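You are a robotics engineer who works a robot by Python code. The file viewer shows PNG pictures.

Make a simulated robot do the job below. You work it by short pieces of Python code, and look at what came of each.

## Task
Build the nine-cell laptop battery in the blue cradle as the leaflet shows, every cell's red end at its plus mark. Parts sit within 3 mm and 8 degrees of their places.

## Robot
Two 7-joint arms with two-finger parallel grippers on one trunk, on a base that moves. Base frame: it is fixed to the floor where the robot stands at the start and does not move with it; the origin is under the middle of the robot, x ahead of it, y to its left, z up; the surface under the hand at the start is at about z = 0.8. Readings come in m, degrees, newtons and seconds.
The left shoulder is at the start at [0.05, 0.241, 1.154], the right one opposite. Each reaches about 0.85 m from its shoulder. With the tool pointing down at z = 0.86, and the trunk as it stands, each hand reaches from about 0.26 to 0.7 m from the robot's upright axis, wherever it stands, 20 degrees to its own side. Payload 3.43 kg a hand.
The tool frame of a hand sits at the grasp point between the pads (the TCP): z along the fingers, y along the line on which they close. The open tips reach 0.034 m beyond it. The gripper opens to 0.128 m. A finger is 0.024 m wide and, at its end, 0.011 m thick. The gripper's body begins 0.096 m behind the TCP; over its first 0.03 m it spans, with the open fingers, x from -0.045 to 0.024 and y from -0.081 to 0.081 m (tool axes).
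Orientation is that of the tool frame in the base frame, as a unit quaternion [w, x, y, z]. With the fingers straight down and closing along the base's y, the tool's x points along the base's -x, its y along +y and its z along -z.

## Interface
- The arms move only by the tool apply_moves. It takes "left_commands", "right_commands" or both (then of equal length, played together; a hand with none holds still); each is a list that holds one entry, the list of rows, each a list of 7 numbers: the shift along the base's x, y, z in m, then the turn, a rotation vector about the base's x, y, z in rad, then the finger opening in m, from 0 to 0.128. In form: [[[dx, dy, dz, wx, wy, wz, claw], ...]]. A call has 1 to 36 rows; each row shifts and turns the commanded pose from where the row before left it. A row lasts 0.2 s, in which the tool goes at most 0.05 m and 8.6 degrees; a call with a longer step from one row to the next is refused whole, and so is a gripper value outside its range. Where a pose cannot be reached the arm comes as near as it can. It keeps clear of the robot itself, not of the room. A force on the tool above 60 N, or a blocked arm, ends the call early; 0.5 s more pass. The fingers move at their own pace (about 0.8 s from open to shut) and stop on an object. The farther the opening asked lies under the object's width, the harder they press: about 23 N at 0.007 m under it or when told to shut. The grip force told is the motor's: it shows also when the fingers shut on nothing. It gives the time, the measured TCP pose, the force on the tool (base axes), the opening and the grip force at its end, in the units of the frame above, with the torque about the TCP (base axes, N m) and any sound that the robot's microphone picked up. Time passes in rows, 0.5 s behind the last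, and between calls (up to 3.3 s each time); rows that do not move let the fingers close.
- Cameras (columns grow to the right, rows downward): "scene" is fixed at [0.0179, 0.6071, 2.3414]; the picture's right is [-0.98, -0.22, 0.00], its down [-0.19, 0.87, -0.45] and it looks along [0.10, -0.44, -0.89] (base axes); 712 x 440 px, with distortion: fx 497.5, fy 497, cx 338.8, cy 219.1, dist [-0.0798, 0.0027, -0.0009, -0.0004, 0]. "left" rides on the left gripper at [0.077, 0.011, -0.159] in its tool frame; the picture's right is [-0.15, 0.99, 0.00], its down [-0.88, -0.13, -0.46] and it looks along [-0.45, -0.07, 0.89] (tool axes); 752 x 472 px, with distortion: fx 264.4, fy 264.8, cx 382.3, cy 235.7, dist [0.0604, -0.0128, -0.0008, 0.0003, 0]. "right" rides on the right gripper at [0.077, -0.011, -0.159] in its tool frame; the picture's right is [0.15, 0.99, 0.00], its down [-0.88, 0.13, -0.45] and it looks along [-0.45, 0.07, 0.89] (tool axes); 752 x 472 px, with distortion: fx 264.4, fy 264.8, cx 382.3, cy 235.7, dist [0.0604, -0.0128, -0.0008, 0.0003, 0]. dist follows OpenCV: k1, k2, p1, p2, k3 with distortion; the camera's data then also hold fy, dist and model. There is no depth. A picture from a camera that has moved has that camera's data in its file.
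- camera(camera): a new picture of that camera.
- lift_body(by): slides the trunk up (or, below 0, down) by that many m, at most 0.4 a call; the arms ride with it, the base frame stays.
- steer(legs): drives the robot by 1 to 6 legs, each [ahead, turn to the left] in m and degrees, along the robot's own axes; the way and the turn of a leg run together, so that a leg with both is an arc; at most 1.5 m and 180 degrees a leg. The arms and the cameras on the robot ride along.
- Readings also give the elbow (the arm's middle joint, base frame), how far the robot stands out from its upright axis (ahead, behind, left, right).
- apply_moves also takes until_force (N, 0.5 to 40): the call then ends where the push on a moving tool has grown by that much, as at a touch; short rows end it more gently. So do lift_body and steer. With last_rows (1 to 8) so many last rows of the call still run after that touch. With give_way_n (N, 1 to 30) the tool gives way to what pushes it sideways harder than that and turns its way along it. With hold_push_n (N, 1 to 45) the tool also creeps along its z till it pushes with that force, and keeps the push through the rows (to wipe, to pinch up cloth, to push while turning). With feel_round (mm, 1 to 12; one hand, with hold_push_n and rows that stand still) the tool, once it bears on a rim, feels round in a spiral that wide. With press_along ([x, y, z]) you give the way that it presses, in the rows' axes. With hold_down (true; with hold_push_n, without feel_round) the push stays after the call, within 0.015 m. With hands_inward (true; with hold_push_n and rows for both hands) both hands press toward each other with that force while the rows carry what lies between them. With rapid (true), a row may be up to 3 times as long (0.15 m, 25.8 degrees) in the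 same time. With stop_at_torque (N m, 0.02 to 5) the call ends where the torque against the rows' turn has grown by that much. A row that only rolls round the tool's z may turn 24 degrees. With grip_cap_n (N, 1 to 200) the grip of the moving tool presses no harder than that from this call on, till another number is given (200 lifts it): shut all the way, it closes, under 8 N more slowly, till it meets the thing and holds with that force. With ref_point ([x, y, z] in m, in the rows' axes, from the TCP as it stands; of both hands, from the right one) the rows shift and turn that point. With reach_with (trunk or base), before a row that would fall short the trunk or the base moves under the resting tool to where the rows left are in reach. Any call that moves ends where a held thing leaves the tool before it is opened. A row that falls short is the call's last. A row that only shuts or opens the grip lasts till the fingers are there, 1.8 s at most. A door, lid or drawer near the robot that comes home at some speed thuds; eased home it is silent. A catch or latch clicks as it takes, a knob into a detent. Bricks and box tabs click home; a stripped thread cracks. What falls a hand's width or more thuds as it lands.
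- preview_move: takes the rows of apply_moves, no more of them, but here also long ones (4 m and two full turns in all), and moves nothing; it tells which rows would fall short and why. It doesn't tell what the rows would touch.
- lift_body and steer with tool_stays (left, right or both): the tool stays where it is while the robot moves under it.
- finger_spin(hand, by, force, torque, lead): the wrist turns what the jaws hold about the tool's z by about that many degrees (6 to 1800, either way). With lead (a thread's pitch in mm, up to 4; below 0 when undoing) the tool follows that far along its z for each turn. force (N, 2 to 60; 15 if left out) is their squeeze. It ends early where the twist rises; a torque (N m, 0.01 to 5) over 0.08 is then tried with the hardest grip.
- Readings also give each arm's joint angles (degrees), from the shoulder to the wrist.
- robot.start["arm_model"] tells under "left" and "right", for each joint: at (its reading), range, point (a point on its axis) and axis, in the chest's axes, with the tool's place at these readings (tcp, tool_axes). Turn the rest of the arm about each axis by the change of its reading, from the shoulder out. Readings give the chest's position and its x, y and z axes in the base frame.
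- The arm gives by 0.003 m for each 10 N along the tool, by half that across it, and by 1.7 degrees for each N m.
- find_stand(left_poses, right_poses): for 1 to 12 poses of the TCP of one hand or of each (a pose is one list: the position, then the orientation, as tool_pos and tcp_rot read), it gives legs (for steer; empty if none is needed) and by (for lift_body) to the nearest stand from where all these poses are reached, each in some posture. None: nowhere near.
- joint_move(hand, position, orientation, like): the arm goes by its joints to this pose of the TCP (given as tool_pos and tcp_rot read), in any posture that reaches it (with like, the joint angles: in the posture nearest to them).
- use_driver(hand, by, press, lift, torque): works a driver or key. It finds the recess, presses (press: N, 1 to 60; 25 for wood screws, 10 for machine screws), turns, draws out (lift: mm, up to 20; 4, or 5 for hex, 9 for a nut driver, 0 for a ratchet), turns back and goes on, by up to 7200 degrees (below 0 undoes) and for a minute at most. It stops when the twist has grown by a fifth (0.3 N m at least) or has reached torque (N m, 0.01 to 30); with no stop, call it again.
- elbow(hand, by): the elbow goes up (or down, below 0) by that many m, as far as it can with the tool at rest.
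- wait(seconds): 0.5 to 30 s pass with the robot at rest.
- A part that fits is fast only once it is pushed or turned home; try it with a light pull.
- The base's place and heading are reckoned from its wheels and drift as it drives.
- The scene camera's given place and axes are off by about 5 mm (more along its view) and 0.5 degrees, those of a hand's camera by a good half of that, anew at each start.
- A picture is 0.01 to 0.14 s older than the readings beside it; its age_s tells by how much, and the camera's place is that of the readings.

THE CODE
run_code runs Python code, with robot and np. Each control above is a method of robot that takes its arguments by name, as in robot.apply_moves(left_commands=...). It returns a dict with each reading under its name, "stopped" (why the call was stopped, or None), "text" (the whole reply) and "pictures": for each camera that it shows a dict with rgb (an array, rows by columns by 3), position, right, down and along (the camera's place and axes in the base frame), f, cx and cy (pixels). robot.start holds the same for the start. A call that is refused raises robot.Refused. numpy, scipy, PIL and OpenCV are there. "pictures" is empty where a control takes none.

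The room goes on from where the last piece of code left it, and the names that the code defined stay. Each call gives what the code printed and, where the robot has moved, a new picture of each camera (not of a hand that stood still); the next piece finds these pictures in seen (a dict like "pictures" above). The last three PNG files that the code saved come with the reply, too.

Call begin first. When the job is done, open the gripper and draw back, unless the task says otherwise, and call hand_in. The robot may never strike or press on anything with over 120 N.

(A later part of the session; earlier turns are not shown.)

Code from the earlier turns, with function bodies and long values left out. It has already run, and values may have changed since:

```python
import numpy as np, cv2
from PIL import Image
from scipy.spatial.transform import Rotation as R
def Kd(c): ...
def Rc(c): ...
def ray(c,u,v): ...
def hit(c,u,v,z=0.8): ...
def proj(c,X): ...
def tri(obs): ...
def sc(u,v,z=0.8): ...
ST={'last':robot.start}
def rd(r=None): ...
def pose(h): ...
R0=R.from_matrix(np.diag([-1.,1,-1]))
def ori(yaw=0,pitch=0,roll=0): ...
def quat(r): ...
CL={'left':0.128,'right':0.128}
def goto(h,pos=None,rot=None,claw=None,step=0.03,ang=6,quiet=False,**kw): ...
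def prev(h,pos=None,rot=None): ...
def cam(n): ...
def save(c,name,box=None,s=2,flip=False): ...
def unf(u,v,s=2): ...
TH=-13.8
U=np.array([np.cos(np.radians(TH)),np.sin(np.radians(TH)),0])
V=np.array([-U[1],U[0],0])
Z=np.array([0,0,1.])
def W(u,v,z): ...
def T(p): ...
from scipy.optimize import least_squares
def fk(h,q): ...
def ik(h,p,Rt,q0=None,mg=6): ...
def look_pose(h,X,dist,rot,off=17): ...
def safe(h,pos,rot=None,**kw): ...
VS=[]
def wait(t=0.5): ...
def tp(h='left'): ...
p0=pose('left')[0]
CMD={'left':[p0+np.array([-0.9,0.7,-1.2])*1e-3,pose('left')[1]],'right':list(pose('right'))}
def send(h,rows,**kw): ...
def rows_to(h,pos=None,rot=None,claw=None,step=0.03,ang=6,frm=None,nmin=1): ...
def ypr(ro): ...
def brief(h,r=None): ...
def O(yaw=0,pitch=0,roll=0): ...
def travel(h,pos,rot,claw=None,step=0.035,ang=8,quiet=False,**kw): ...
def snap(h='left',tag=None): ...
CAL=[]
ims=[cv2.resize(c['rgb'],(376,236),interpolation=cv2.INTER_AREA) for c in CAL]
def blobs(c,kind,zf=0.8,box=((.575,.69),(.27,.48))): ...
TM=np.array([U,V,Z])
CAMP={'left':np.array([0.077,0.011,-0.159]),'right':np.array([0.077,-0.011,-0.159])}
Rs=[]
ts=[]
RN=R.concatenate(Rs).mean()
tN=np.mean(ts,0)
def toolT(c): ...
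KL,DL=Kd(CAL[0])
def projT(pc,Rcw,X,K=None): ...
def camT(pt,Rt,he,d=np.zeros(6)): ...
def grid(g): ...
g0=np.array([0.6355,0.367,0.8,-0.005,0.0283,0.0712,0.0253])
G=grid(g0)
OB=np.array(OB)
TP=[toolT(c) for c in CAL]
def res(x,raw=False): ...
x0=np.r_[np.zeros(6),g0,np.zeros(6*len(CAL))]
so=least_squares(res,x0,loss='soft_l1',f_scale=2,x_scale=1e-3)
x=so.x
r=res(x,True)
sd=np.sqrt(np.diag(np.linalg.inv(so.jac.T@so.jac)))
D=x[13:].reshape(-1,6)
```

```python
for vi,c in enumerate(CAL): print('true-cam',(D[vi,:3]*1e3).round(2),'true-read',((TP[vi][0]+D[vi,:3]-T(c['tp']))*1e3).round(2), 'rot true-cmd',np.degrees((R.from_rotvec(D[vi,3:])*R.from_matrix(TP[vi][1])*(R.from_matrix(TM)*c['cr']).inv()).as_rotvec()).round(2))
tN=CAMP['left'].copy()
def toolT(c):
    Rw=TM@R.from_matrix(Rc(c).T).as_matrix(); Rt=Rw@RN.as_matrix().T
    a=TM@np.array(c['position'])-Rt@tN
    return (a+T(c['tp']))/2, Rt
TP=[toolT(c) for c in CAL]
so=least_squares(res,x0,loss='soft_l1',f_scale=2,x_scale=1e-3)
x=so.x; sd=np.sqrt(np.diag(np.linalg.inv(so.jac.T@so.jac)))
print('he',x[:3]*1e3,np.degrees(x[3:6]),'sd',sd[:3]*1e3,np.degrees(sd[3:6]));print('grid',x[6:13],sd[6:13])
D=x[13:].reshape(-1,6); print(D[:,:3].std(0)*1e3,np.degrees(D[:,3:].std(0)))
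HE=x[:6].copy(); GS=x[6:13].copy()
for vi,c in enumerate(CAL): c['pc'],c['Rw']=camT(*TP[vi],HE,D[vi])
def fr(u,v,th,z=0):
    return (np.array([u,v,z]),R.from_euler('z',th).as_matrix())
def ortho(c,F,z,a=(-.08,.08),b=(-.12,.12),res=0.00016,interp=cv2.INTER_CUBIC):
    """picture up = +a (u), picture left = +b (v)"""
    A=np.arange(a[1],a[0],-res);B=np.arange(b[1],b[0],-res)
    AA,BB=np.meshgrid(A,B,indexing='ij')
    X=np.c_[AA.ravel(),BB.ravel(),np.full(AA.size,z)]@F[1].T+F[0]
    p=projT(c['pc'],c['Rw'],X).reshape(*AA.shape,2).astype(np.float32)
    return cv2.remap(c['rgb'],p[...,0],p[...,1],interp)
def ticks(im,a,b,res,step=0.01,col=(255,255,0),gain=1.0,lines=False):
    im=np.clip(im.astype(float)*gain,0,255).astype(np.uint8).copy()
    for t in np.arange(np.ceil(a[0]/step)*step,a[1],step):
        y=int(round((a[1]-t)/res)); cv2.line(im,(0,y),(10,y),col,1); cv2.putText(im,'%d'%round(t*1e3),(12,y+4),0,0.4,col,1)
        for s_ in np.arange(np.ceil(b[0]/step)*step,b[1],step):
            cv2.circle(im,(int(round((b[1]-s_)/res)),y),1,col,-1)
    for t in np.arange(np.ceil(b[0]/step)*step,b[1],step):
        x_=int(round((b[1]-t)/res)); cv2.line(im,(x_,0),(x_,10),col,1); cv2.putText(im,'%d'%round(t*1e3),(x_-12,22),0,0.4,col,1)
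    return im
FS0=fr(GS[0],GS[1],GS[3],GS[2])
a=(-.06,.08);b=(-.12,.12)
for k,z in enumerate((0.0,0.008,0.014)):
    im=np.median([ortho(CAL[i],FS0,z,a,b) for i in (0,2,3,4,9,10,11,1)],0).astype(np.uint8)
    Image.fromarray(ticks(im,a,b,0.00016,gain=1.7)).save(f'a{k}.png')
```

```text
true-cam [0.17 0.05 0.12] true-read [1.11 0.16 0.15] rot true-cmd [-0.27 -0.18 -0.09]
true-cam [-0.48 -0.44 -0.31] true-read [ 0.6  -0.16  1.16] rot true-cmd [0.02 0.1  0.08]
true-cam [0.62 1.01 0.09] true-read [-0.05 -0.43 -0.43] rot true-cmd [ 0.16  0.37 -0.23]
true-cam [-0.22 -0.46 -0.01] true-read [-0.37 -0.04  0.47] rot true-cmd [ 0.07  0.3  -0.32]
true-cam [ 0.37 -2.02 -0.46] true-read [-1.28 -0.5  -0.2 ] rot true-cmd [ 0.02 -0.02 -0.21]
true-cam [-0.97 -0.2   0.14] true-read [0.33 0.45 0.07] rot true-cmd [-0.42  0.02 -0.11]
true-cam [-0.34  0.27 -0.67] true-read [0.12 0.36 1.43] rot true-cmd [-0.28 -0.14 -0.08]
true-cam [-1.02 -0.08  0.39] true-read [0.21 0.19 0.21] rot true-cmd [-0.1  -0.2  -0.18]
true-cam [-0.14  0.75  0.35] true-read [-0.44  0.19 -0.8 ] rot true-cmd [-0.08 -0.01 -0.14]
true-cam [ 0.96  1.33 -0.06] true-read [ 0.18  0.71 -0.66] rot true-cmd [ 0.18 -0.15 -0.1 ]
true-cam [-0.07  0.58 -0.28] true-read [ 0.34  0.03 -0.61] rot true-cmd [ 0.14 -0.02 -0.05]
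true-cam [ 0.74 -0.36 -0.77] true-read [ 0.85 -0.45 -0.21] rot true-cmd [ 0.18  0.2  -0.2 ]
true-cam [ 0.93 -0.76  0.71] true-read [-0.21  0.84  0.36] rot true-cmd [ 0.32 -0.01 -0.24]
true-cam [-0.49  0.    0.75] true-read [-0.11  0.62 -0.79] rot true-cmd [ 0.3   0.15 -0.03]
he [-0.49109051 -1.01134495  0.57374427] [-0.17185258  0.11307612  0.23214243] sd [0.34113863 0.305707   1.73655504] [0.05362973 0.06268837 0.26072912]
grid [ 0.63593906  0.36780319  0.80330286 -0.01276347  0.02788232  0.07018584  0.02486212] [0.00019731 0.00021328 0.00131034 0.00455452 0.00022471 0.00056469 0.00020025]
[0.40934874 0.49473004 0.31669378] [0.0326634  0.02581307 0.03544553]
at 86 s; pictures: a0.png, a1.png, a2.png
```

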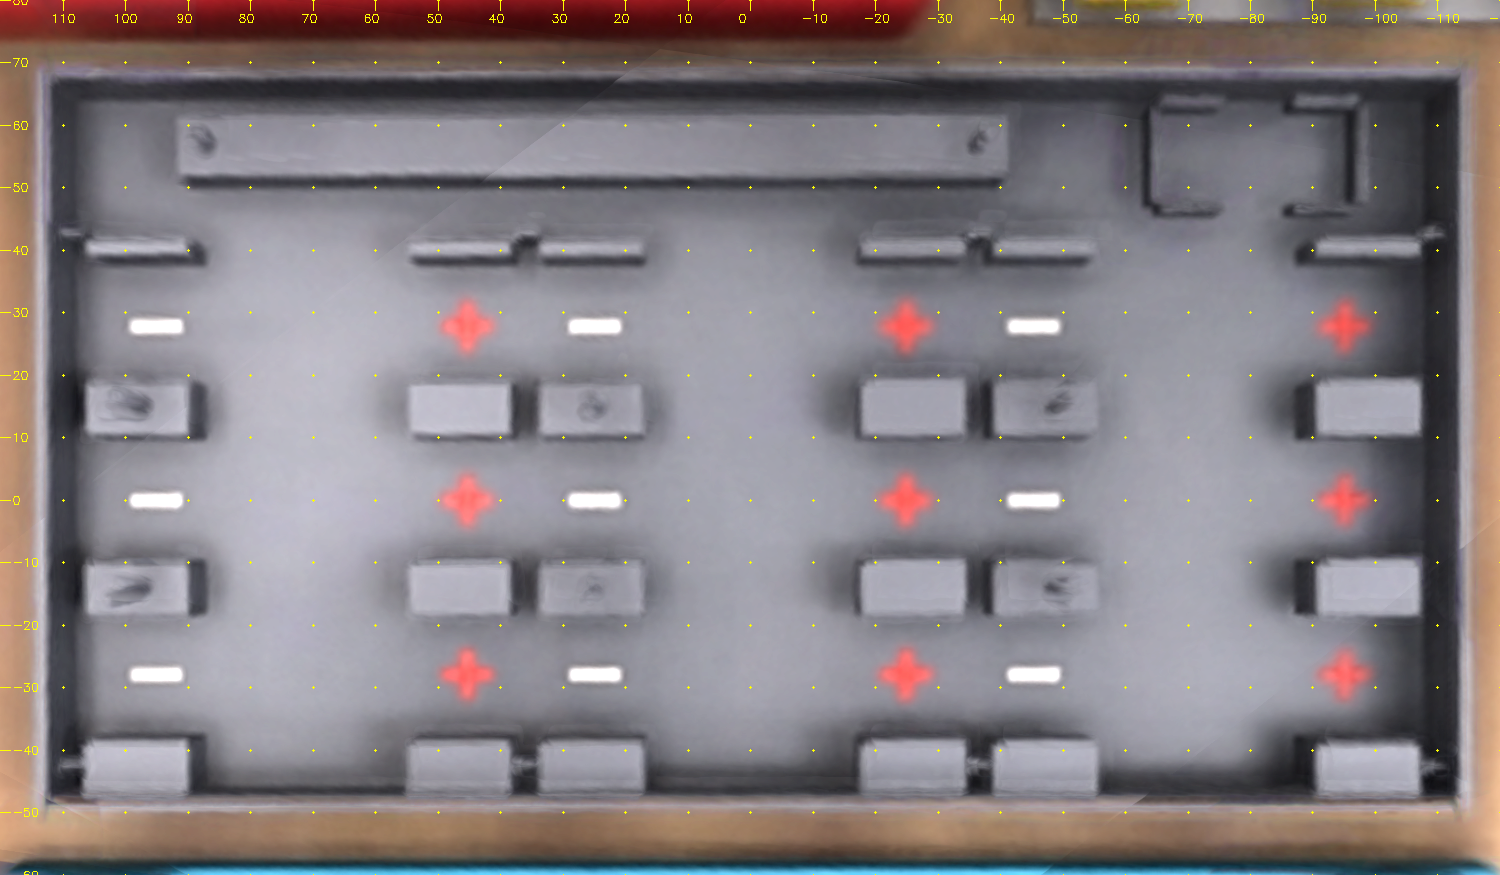

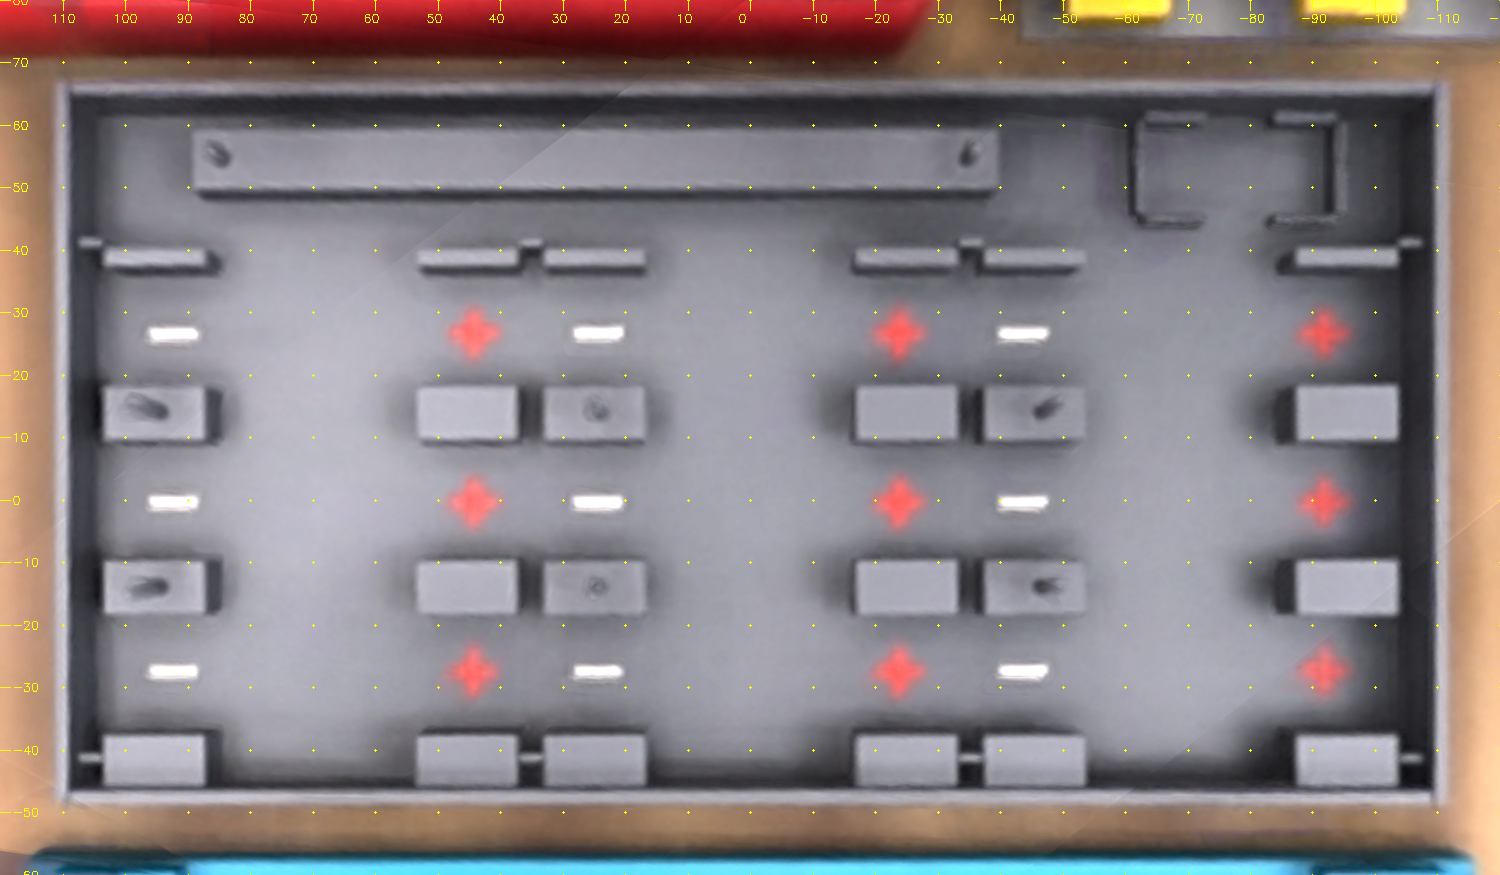

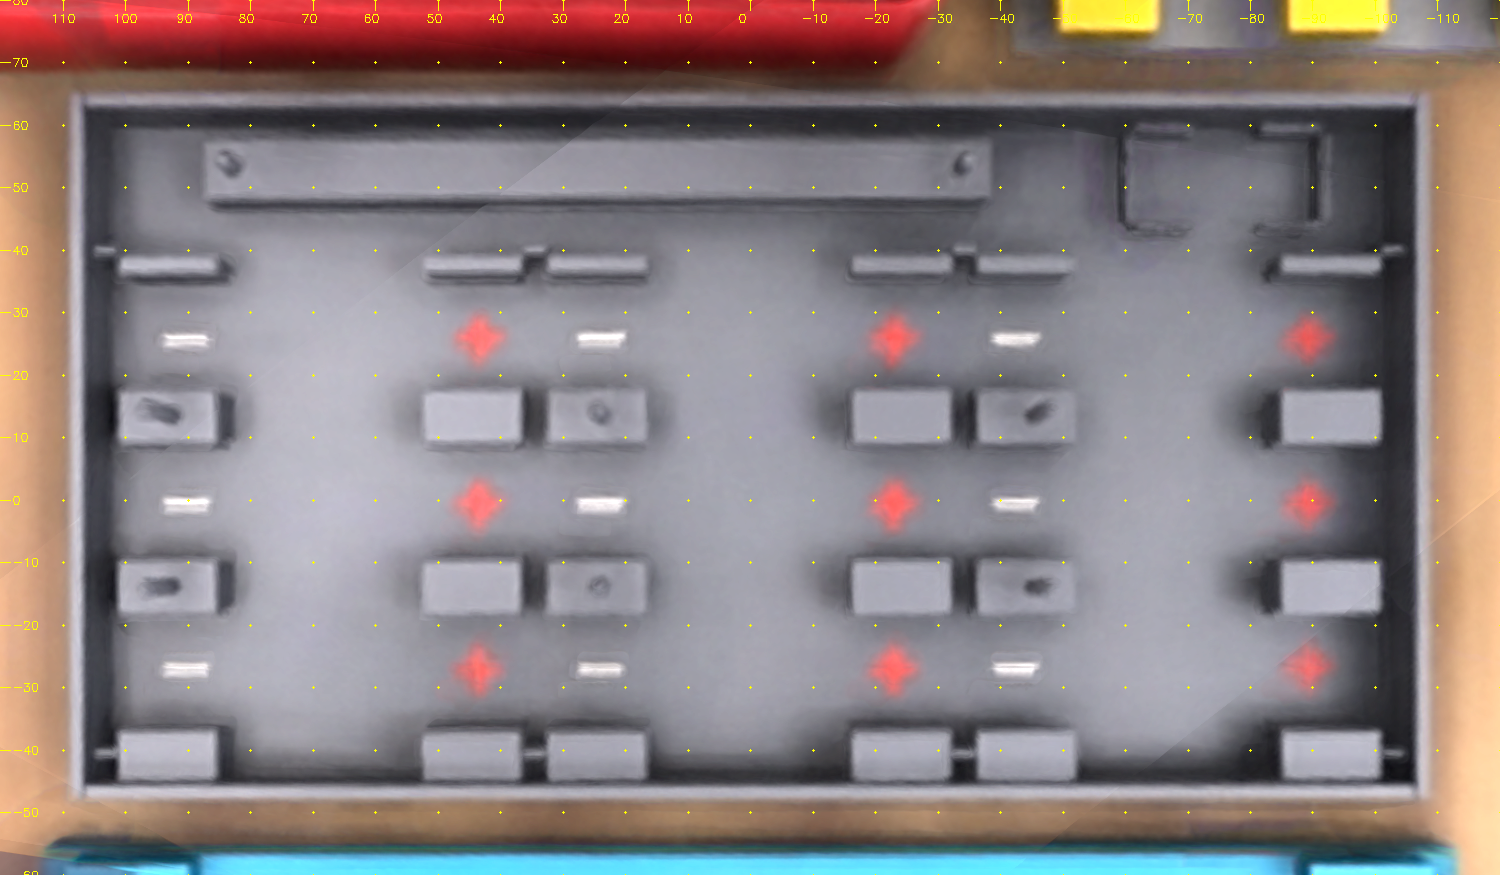

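```python
def loc(c,d=None):
    c['pc'],c['Rw']=camT(*toolT(c),HE,np.zeros(6) if d is None else d); return c
def rayT(c,u,v):
    p=cv2.undistortPointsIter(np.array([[[u,v]]],float),KL,DL,None,None,(3,50,1e-9))[0,0]
    r=c['Rw']@np.array([p[0],p[1],1.]); return r/np.linalg.norm(r)
def hitT(c,u,v,z):
    r=rayT(c,u,v); return c['pc']+r*(z-c['pc'][2])/r[2]
def look(u,v,z,y=0,p=0,r=0,claw=None):
    travel('left',W(u,v,z),O(y,p,r),claw=claw); return loc(snap())
CR=[]
for a_ in [(.52,.33,.885,270,0,0),(.50,.37,.885,180,0,0),(.52,.42,.885,90,0,0),(.56,.37,.90,0,0,0),(.54,.37,.875,0,0,0)]:
    try: CR.append(look(*a_))
    except RuntimeError: pass
TR=[]
for a_ in [(.55,.13,.885,0,0,0),(.64,.13,.885,0,0,0),(.73,.13,.885,0,0,0),(.74,.24,.885,0,0,0),(.71,.24,.885,90,0,0),(.70,.14,.885,90,0,0),(.58,.15,.885,90,0,0)]:
    try: TR.append(look(*a_))
    except RuntimeError: pass
save(TR[2],'a0.png',box=(180,20,600,290),s=3.6,flip=True)
save(TR[5],'a1.png',box=(180,0,600,270),s=3.6,flip=True)
save(TR[0],'a2.png',box=(180,0,600,270),s=3.6,flip=True)
```

```text
l t 87.2 uvz [523.4 331.3 887.2] err [3.4 1.3 2.2] ypr [269.7  -0.3  -0. ] F [-1.  -0.8 -0.1] w 0.1281 gf 0.0  
l t 90.4 uvz [498.7 369.1 886.4] err [-1.3 -0.9  1.4] ypr [179.4  -0.5  -0.1] F [ 0.1 -0.4 -0.1] w 0.1281 gf 0.0  
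l t 93.7 uvz [520.1 417.6 886. ] err [ 0.1 -2.4  1. ] ypr [89.6 -0.3  0.1] F [ 0.  -0.5 -0.1] w 0.1281 gf 0.0  
l t 97.1 uvz [559.7 369.  900.2] err [-0.3 -1.   0.2] ypr [-0.5 -0.2 -0. ] F [ 0.4 -0.6 -0.4] w 0.1281 gf 0.1  
l t 98.2 uvz [539.9 367.9 875.5] err [-0.1 -2.1  0.5] ypr [-0.2 -0.2  0.1] F [-0.5 -0.1 -0.2] w 0.1281 gf 0.0  
l t 100.5 uvz [547.4 127.3 887.6] err [-2.6 -2.7  2.6] ypr [-0.1 -0.2  0.1] F [0.1 0.4 0.5] w 0.1281 gf 0.1  
l t 102.0 uvz [642.1 127.3 885.5] err [ 2.1 -2.7  0.5] ypr [-0.3 -0.4  0.1] F [0.2 0.4 0.9] w 0.1281 gf 0.0  
l t 103.5 uvz [730.3 130.5 885.4] err [0.3 0.5 0.4] ypr [-0.3 -0.5  0.1] F [ 0.7 -0.  -0.2] w 0.1281 gf 0.0  
l t 105.2 uvz [738.1 237.3 888.7] err [-1.9 -2.7  3.7] ypr [-0.2 -0.2 -0.1] F [ 0.1  0.6 -0.3] w 0.1281 gf 0.0  
l t 108.5 uvz [709.7 240.7 886. ] err [-0.3  0.7  1. ] ypr [89.8 -0.2 -0.1] F [ 1.1 -0.1  0. ] w 0.1281 gf 0.1  
l t 110.0 uvz [699.3 138.  886.6] err [-0.7 -2.   1.6] ypr [89.8 -0.1 -0.1] F [0.2 0.4 0.1] w 0.1281 gf 0.0  
l t 111.7 uvz [577.3 146.5 888.1] err [-2.7 -3.5  3.1] ypr [89.8 -0.3 -0.4] F [ 0.1  0.4 -0.7] w 0.1281 gf 0.0
at 112 s; pictures: scene, left, a0.png, a1.png, a2.png
```

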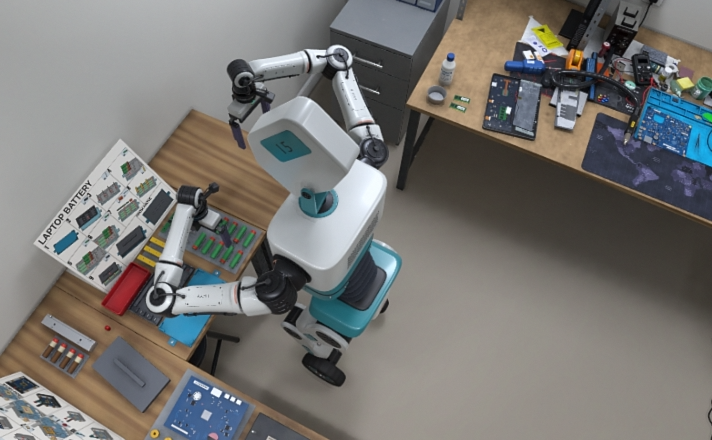

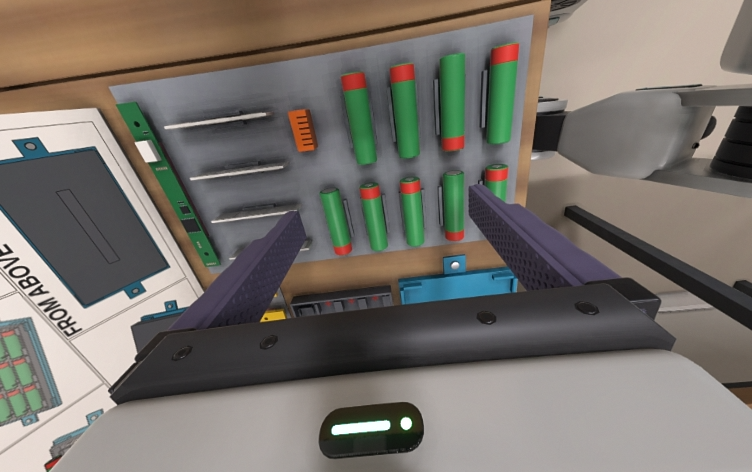

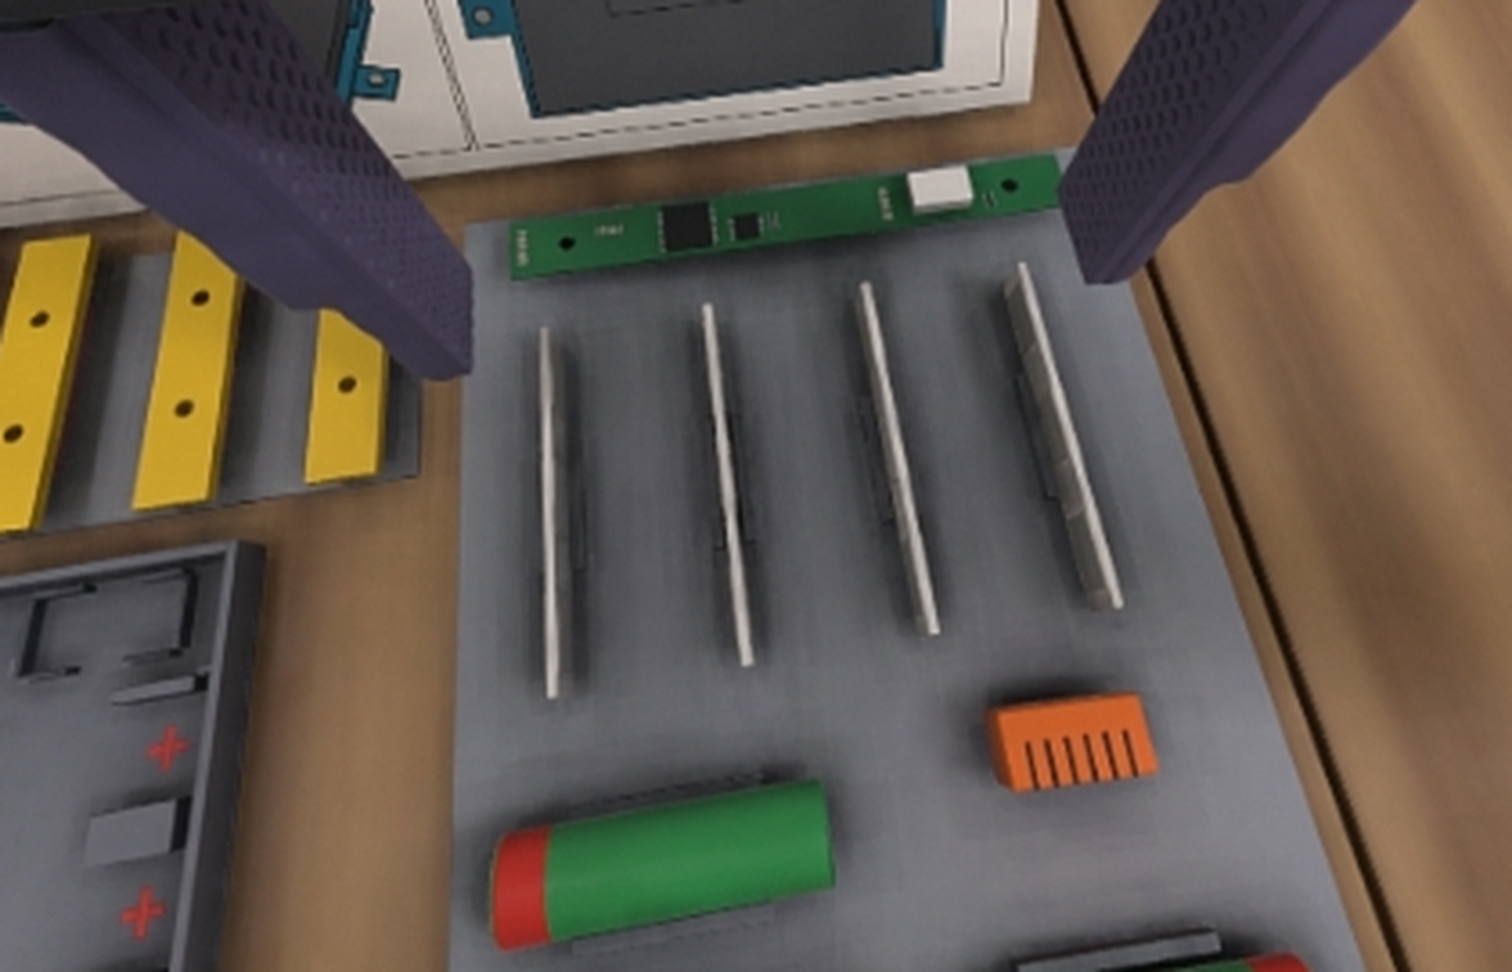

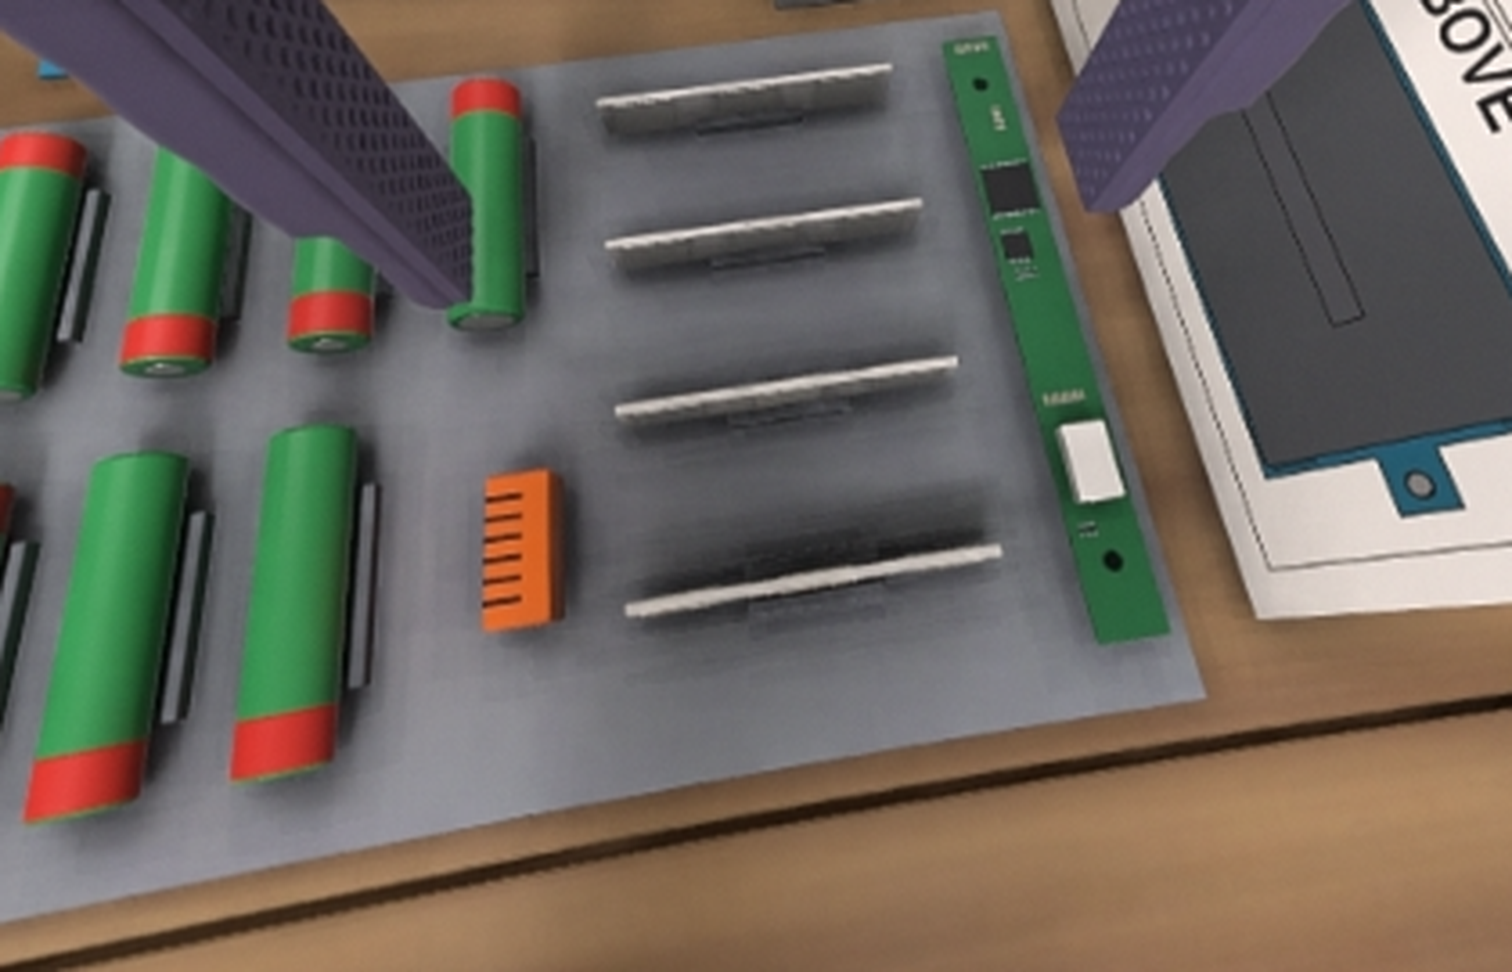

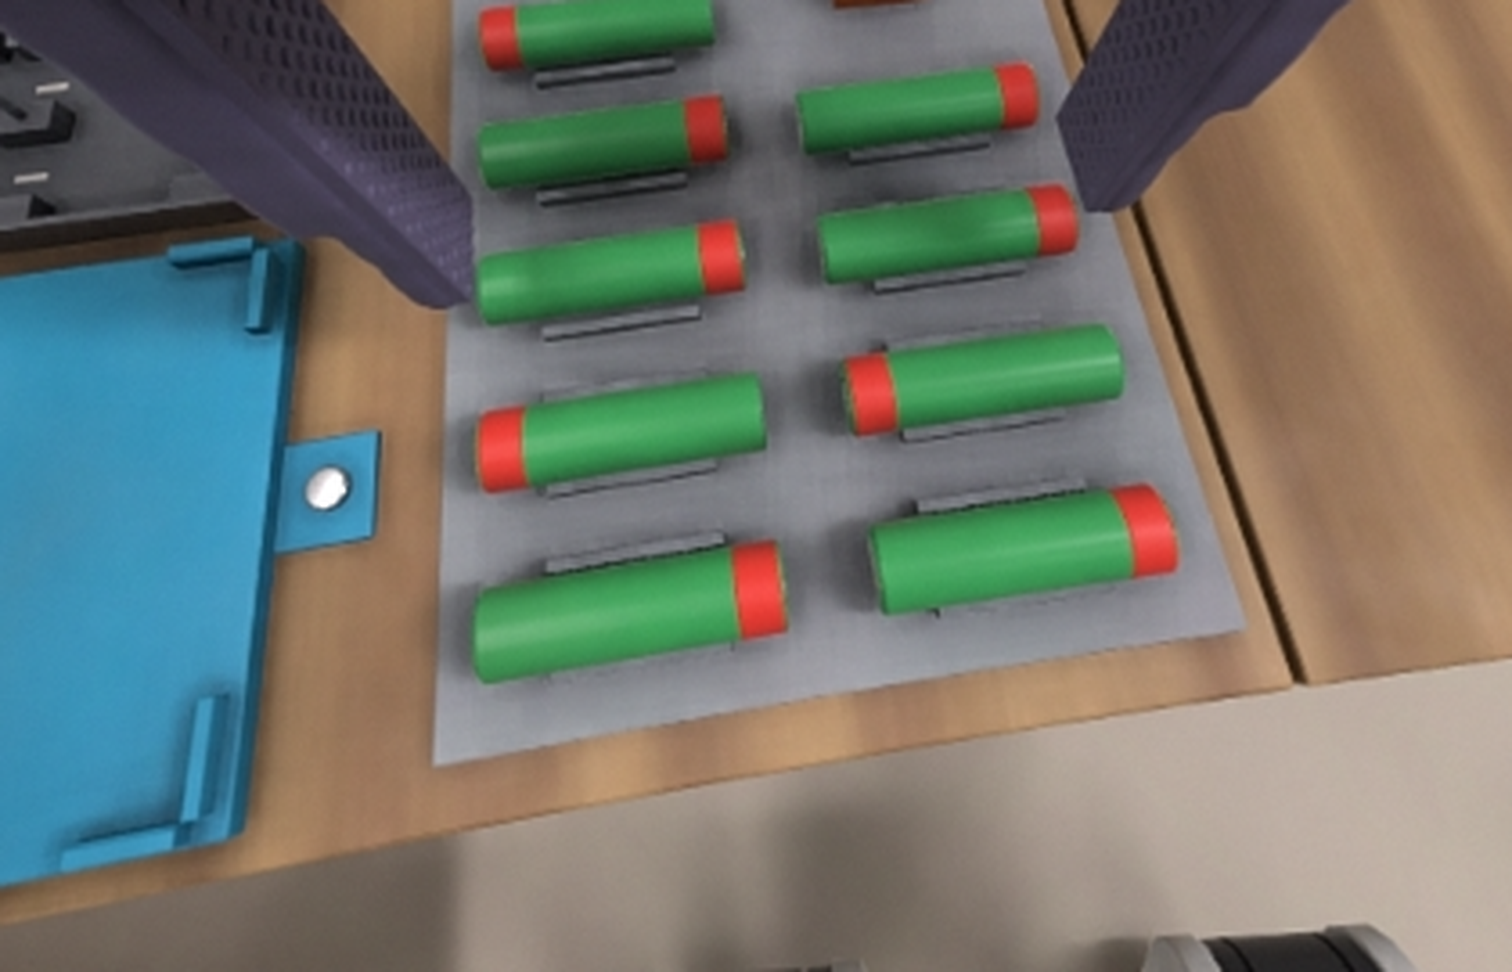

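```python
def marks_obs(c,G,tol=2.5):
    """blobs matched to predicted marks"""
    pr=projT(c['pc'],c['Rw'],G); out=[]
    for k,off in(('plus',0),('minus',9)):
        bb=blobs(c,k,G[0,2],box=((0,2),(-1,1)))
        for b in bb:
            d=np.linalg.norm(pr[off:off+9]-b[:2],axis=1)
            if d.min()<tol: out.append((off+d.argmin(),b[0],b[1]))
    return np.array(out)
def pnp(c,X,uv,sig=0.12,sp=0.00045,sr=0.05):
    t=toolT(c)
    def f(d):
        pc,Rw=camT(*t,HE,d); return np.r_[(projT(pc,Rw,X)-uv).ravel()/sig,d[:3]/sp,d[3:]/np.radians(sr)]
    so=least_squares(f,np.zeros(6),loss='soft_l1',x_scale=1e-3); loc(c,so.x); c['d']=so.x
    return so.x,np.median(abs(so.fun[:-6]))*sig
G0=grid(GS)
for c in CR+TR:
    o=marks_obs(c,G0)
    if len(o)>=3:
        d,e=pnp(c,G0[o[:,0].astype(int)],o[:,1:]); print(c['id'],len(o),(d[:3]*1e3).round(2),np.degrees(d[3:]).round(2),round(e,2))
FC=fr(0.51,0.37,0)
a=(-.075,.075);b=(-.15,.15)
for k,z in enumerate((0.806,0.812)):
    im=np.median([ortho(c,FC,z,a,b,0.0002) for c in CR],0).astype(np.uint8)
    Image.fromarray(ticks(im,a,b,0.0002,gain=1.2)).save(f'a{k}.png')
Image.fromarray(ticks(ortho(CR[4],FC,0.812,a,b,0.0002),a,b,0.0002,gain=1.2)).save('a2.png')
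```

```text
17 12 [-0.03  0.19 -0.97] [-0.    0.02 -0.02] 0.04
18 9 [ 1.23  0.1  -0.02] [ 0.01 -0.01  0.03] 0.03
19 16 [ 0.15  0.17 -0.72] [ 0.04  0.   -0.01] 0.05
20 16 [0.43 0.53 0.36] [-0.   -0.01 -0.05] 0.05
21 16 [ 0.7   0.52 -0.33] [ 0.01  0.05 -0.05] 0.09
22 12 [ 0.19  0.93 -0.13] [-0.05  0.01 -0.05] 0.05
23 15 [-0.65  0.78 -0.31] [-0.04  0.01  0.02] 0.05
24 7 [-0.89 -0.16 -0.57] [-0.05  0.    0.01] 0.04
25 12 [-0.62  0.52 -0.7 ] [-0.09  0.   -0.02] 0.05
26 8 [-0.75  0.12  0.  ] [ 0.    0.01 -0.  ] 0.03
27 3 [-0.45  0.58  0.11] [0.01 0.   0.01] 0.03
28 3 [-0.61  1.02  0.13] [0.01 0.   0.02] 0.09
at 112 s; pictures: a0.png, a1.png, a2.png
```

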